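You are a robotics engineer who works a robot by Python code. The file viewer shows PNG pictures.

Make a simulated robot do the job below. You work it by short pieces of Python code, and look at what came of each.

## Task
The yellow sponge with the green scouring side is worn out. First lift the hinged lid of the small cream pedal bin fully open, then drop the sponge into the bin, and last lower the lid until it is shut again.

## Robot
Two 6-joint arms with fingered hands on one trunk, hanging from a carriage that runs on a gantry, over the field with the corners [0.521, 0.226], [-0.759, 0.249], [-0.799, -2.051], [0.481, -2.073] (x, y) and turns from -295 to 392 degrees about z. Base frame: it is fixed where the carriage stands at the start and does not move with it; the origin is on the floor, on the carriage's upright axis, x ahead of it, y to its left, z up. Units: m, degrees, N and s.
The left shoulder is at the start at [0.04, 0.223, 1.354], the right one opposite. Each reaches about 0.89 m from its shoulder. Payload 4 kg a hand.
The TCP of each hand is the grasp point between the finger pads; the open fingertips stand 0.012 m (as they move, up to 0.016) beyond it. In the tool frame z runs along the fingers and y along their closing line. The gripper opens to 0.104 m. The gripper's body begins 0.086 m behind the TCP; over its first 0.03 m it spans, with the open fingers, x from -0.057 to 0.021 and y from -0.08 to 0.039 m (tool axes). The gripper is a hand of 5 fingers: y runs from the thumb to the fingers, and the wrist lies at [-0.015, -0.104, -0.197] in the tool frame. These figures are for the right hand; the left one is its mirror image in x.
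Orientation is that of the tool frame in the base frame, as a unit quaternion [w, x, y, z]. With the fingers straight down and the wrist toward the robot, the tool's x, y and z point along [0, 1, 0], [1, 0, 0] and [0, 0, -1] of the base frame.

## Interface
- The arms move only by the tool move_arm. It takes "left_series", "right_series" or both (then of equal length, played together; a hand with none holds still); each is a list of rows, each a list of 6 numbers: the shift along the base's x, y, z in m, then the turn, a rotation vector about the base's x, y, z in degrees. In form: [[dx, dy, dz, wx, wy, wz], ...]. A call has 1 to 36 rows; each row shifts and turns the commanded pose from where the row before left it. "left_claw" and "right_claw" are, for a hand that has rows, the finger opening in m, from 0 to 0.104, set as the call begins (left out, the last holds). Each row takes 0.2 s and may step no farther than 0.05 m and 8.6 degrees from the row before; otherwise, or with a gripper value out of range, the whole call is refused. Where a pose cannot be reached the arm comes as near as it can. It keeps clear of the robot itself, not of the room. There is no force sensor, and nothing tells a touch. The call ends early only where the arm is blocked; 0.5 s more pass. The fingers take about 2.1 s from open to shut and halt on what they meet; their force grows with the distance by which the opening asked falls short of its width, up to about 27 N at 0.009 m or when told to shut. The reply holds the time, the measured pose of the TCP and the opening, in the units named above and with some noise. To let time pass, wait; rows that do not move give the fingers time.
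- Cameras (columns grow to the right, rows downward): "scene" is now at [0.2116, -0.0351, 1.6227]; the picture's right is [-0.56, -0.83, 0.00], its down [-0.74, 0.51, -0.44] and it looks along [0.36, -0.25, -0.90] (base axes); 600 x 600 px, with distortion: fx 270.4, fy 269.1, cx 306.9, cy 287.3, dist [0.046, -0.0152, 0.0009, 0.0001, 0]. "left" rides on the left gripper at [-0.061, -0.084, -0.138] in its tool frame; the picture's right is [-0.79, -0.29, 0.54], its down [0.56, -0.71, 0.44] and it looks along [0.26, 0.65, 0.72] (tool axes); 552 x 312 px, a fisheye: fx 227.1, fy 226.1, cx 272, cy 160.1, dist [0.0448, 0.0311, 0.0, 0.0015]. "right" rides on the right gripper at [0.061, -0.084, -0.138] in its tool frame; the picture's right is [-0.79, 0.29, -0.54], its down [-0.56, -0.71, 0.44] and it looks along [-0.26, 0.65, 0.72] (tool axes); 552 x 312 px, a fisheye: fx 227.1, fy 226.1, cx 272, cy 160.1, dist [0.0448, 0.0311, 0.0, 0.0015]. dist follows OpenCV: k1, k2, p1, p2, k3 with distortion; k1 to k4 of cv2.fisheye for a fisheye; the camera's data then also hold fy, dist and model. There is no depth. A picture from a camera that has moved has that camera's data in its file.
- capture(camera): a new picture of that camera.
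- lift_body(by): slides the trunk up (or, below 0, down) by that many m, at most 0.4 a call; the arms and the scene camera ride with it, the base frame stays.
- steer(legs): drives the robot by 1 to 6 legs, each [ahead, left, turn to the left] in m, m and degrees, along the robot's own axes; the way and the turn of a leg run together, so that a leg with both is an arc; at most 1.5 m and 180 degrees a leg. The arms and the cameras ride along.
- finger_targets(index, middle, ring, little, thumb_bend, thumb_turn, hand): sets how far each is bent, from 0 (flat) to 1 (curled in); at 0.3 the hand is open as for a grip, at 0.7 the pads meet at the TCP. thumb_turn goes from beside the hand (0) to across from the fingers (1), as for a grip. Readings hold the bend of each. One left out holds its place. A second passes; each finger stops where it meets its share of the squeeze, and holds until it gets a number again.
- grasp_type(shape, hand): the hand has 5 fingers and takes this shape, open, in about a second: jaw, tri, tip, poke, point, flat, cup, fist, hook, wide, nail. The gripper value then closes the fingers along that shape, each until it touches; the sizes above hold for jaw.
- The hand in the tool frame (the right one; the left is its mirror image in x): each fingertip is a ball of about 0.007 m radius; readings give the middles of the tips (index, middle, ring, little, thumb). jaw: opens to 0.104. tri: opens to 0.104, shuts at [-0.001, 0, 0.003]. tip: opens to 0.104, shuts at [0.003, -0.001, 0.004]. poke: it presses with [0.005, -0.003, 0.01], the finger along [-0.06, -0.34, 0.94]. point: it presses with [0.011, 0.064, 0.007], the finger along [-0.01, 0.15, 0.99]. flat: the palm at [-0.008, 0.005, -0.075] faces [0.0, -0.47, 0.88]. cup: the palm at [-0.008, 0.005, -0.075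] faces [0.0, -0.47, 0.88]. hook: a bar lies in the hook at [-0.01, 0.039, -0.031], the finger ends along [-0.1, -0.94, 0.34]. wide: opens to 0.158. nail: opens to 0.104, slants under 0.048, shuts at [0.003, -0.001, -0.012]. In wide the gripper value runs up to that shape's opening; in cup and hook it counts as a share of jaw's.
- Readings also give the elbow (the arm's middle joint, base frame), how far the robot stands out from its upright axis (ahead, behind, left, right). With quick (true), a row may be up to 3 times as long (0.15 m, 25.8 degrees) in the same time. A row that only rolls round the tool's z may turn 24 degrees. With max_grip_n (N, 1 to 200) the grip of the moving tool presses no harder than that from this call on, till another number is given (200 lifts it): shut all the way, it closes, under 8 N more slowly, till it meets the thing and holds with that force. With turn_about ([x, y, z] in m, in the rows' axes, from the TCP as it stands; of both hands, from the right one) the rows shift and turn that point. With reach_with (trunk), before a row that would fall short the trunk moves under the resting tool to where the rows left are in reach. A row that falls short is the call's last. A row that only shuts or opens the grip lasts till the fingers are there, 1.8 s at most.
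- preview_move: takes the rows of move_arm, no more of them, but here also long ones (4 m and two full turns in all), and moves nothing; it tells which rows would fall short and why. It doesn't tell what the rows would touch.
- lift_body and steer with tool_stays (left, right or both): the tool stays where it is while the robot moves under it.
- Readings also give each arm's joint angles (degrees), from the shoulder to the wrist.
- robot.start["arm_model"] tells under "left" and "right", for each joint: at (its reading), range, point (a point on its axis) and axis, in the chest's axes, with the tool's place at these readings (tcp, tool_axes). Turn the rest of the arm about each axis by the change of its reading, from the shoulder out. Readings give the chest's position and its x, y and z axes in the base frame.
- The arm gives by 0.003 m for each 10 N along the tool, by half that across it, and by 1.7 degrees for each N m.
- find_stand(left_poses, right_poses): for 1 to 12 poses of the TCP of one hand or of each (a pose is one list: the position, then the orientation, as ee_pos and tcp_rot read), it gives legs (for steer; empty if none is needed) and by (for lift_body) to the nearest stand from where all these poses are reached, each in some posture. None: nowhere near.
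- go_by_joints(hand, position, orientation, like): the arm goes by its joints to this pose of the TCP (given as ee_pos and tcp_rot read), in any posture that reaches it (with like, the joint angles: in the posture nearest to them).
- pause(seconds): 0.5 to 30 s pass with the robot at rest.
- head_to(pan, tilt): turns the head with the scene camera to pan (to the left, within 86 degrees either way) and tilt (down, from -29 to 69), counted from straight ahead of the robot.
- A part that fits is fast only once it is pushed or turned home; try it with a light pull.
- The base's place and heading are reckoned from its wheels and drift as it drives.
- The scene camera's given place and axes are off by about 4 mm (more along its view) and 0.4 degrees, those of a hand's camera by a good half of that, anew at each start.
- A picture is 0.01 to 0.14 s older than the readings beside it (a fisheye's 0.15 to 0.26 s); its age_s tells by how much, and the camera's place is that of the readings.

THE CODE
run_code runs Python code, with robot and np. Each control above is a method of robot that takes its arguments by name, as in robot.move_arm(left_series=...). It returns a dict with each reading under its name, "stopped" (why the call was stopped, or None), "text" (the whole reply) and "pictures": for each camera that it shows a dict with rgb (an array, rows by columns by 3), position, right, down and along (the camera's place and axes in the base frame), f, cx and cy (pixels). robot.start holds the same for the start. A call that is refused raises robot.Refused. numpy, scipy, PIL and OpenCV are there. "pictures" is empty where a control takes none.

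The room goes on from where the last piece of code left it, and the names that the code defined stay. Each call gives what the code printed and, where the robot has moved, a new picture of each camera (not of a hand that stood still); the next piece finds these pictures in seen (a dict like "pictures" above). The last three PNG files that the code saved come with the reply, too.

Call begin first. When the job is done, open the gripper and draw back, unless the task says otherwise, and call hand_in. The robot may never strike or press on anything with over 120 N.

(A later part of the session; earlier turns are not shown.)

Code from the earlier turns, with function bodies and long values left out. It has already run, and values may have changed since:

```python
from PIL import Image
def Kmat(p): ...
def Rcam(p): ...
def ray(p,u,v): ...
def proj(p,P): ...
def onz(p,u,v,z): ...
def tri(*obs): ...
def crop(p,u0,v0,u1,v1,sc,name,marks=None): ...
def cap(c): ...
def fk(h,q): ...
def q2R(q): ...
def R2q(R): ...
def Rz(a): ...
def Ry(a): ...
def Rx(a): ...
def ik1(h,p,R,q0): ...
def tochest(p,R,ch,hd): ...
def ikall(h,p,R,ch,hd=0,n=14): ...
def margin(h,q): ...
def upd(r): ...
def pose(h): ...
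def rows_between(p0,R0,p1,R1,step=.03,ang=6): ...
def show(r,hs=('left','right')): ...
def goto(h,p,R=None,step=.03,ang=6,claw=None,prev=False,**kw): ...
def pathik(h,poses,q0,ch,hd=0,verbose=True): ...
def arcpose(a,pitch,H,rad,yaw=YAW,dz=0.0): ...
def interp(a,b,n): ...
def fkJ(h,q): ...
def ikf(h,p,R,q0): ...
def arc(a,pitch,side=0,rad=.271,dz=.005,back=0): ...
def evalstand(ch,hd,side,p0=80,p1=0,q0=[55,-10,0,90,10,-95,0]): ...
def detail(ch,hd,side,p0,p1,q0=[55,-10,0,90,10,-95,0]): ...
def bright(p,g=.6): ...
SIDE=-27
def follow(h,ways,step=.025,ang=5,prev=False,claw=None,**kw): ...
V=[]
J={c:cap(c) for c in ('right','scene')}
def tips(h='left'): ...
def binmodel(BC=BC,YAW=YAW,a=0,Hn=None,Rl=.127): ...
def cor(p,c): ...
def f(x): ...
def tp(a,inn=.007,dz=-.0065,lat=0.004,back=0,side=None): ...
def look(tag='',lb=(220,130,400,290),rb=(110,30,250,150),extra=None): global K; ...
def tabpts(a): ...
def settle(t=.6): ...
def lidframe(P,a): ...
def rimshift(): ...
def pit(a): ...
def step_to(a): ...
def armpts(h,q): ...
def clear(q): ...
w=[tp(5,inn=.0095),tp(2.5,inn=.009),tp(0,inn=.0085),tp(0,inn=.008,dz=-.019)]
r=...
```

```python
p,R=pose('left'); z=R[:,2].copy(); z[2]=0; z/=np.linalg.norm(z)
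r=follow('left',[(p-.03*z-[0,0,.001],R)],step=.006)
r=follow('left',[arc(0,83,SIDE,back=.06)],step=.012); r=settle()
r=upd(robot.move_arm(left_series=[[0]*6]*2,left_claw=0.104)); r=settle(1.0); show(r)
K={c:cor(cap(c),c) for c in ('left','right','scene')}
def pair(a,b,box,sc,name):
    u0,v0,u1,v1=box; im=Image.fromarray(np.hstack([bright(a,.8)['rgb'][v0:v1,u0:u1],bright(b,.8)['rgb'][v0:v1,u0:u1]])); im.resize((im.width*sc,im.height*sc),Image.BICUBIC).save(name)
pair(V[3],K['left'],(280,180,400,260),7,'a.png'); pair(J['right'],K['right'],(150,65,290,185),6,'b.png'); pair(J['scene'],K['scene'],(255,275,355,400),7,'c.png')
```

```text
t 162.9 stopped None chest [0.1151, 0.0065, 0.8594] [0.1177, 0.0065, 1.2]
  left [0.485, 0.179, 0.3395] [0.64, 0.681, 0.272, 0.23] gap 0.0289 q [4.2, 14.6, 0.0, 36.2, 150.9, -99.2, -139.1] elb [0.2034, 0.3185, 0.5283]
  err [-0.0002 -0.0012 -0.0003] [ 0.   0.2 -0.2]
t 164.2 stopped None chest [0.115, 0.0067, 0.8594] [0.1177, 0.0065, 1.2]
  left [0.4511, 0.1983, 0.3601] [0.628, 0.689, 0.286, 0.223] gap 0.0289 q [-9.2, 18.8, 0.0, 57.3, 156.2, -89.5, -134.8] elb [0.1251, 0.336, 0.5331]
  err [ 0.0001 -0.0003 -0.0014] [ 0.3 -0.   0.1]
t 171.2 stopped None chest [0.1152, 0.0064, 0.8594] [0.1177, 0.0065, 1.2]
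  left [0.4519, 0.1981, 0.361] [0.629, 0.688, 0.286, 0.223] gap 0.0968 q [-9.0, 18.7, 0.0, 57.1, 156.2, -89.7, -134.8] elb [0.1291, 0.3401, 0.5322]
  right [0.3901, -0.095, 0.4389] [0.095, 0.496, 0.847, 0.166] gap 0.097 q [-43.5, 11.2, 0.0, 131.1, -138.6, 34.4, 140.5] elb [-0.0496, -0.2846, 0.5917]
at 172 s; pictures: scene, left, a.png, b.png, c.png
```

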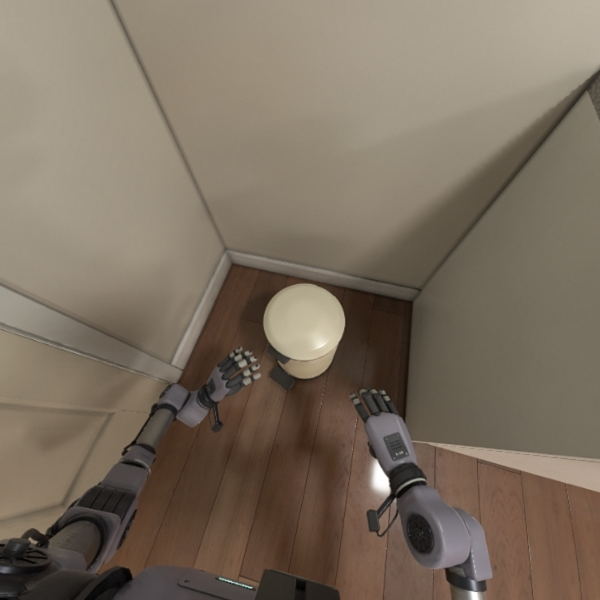

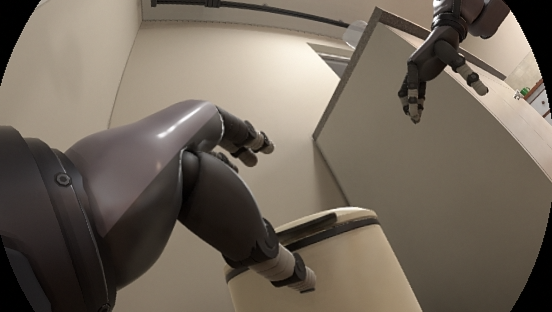

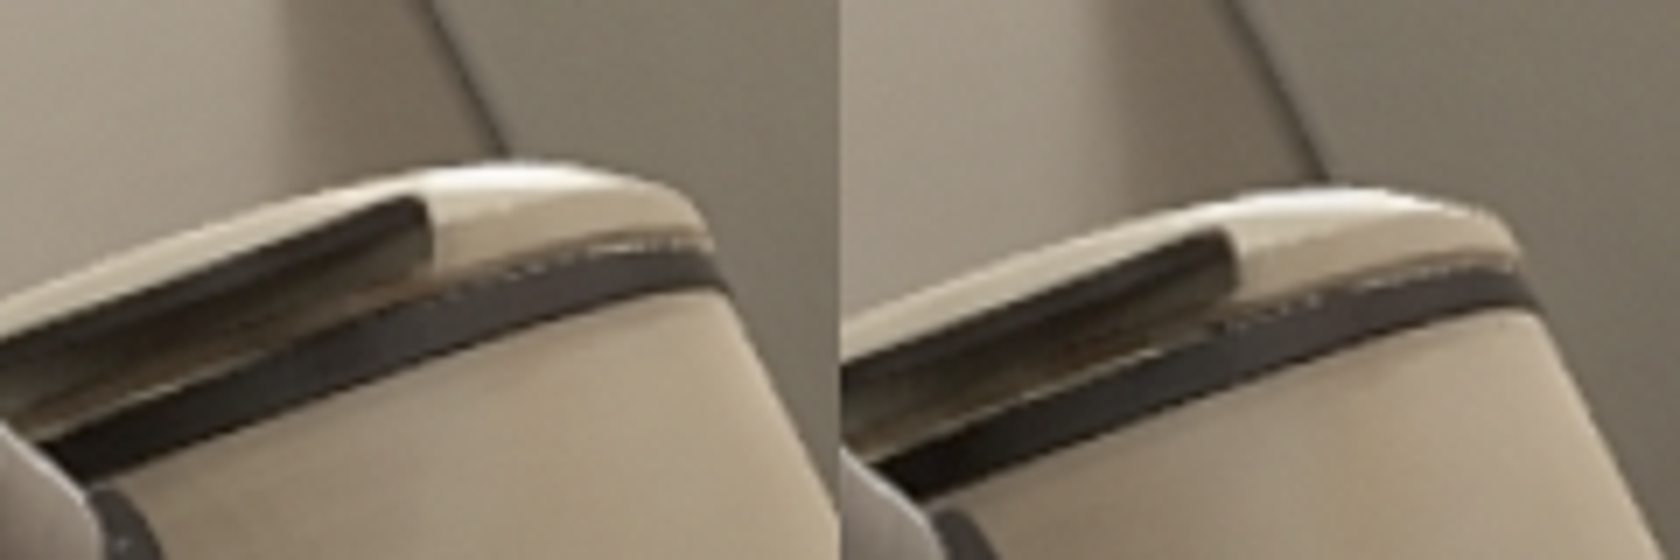

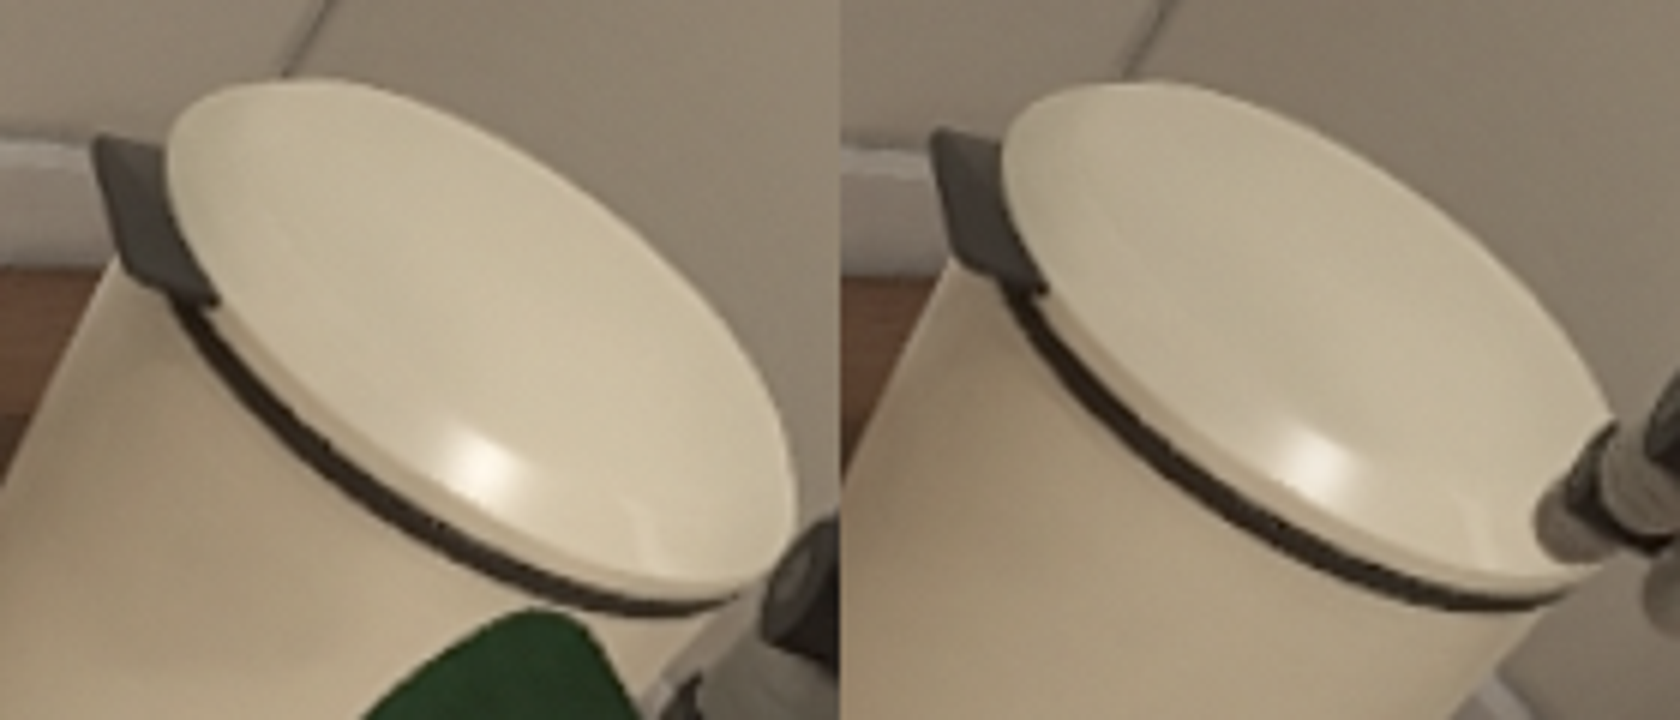

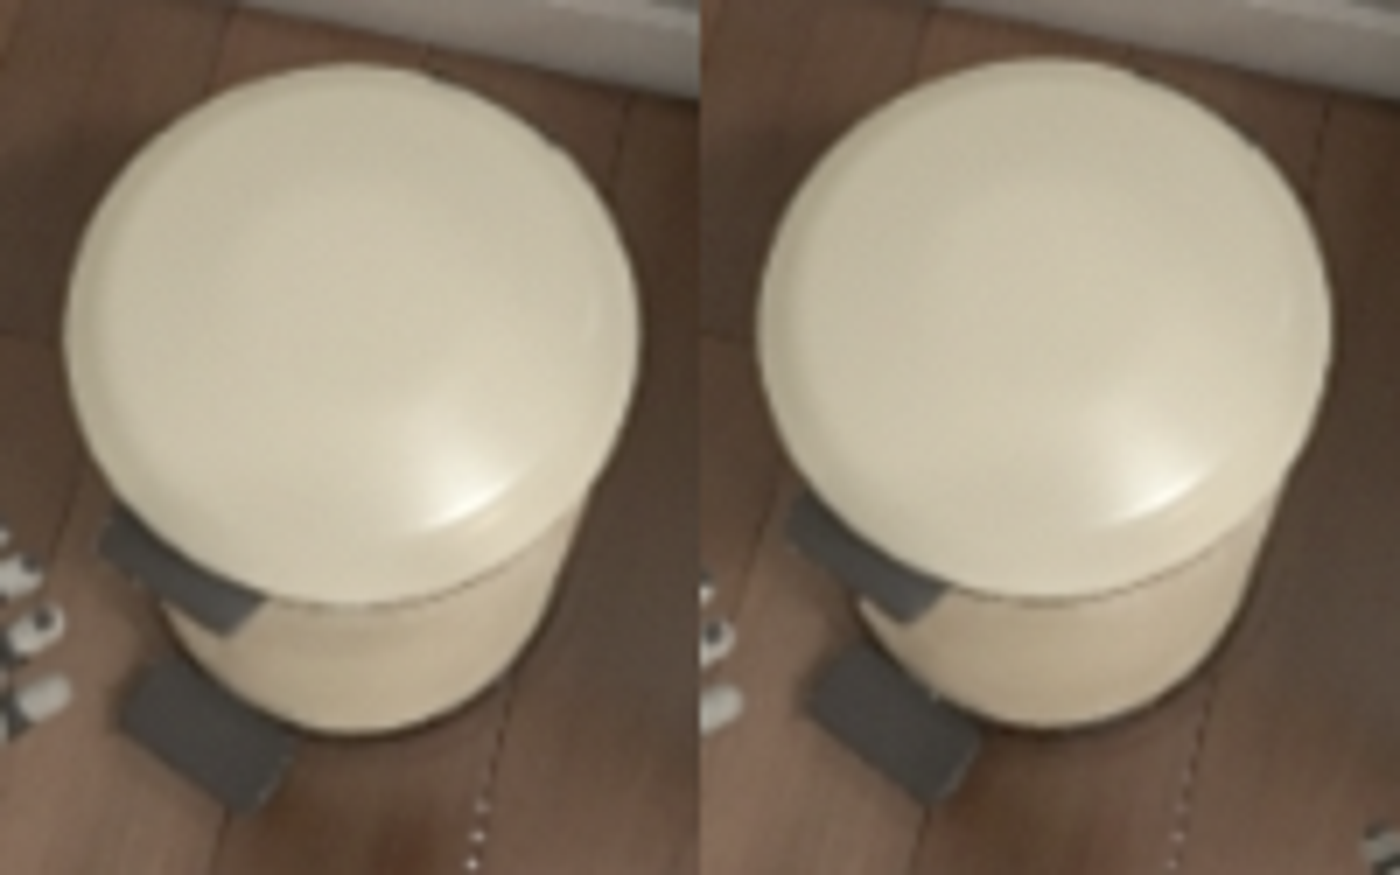

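```python
r=upd(robot.steer(legs=[[-0.3,0,0]])); r=upd(robot.lift_body(by=0.3)); r=upd(robot.head_to(pan=-15,tilt=48)); r=settle(1); show(r)
```

```text
t 183.2 stopped None chest [-0.1846, 0.0017, 1.1605] [-0.1876, 0.0049, 0.8]
  left [0.1527, 0.1927, 0.6603] [0.629, 0.688, 0.285, 0.223] gap 0.0968 q [-8.9, 18.7, 0.0, 56.9, 156.2, -89.8, -134.9] elb [-0.1723, 0.3339, 0.8329]
  right [0.0888, -0.1017, 0.7389] [0.096, 0.497, 0.846, 0.167] gap 0.097 q [-43.6, 11.2, 0.0, 131.1, -138.6, 34.3, 140.5] elb [-0.3523, -0.2888, 0.8907]
at 183 s; pictures: scene, right, left
```

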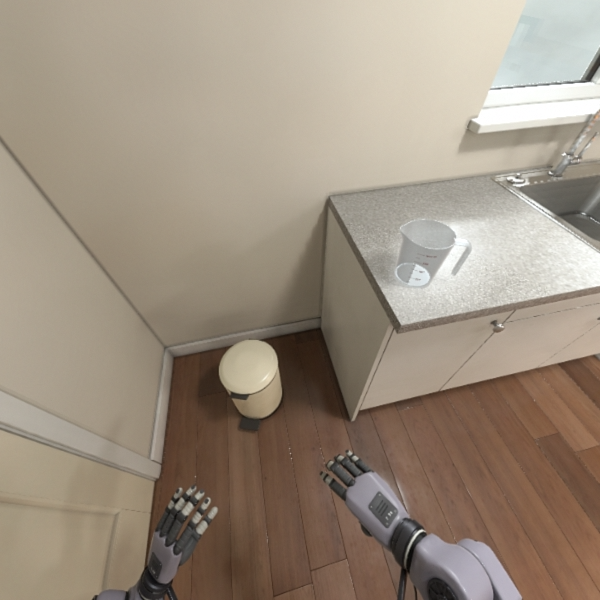

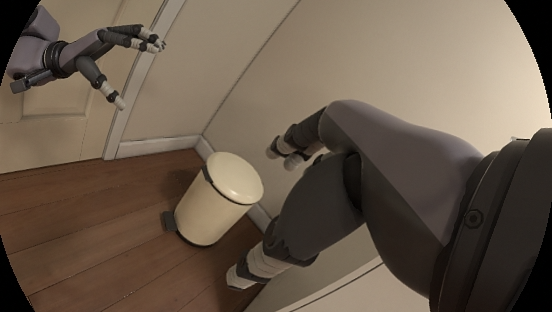

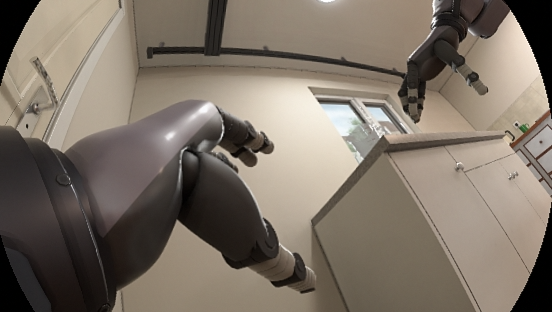

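Request:
hand_in()

```text
Handed in.
```

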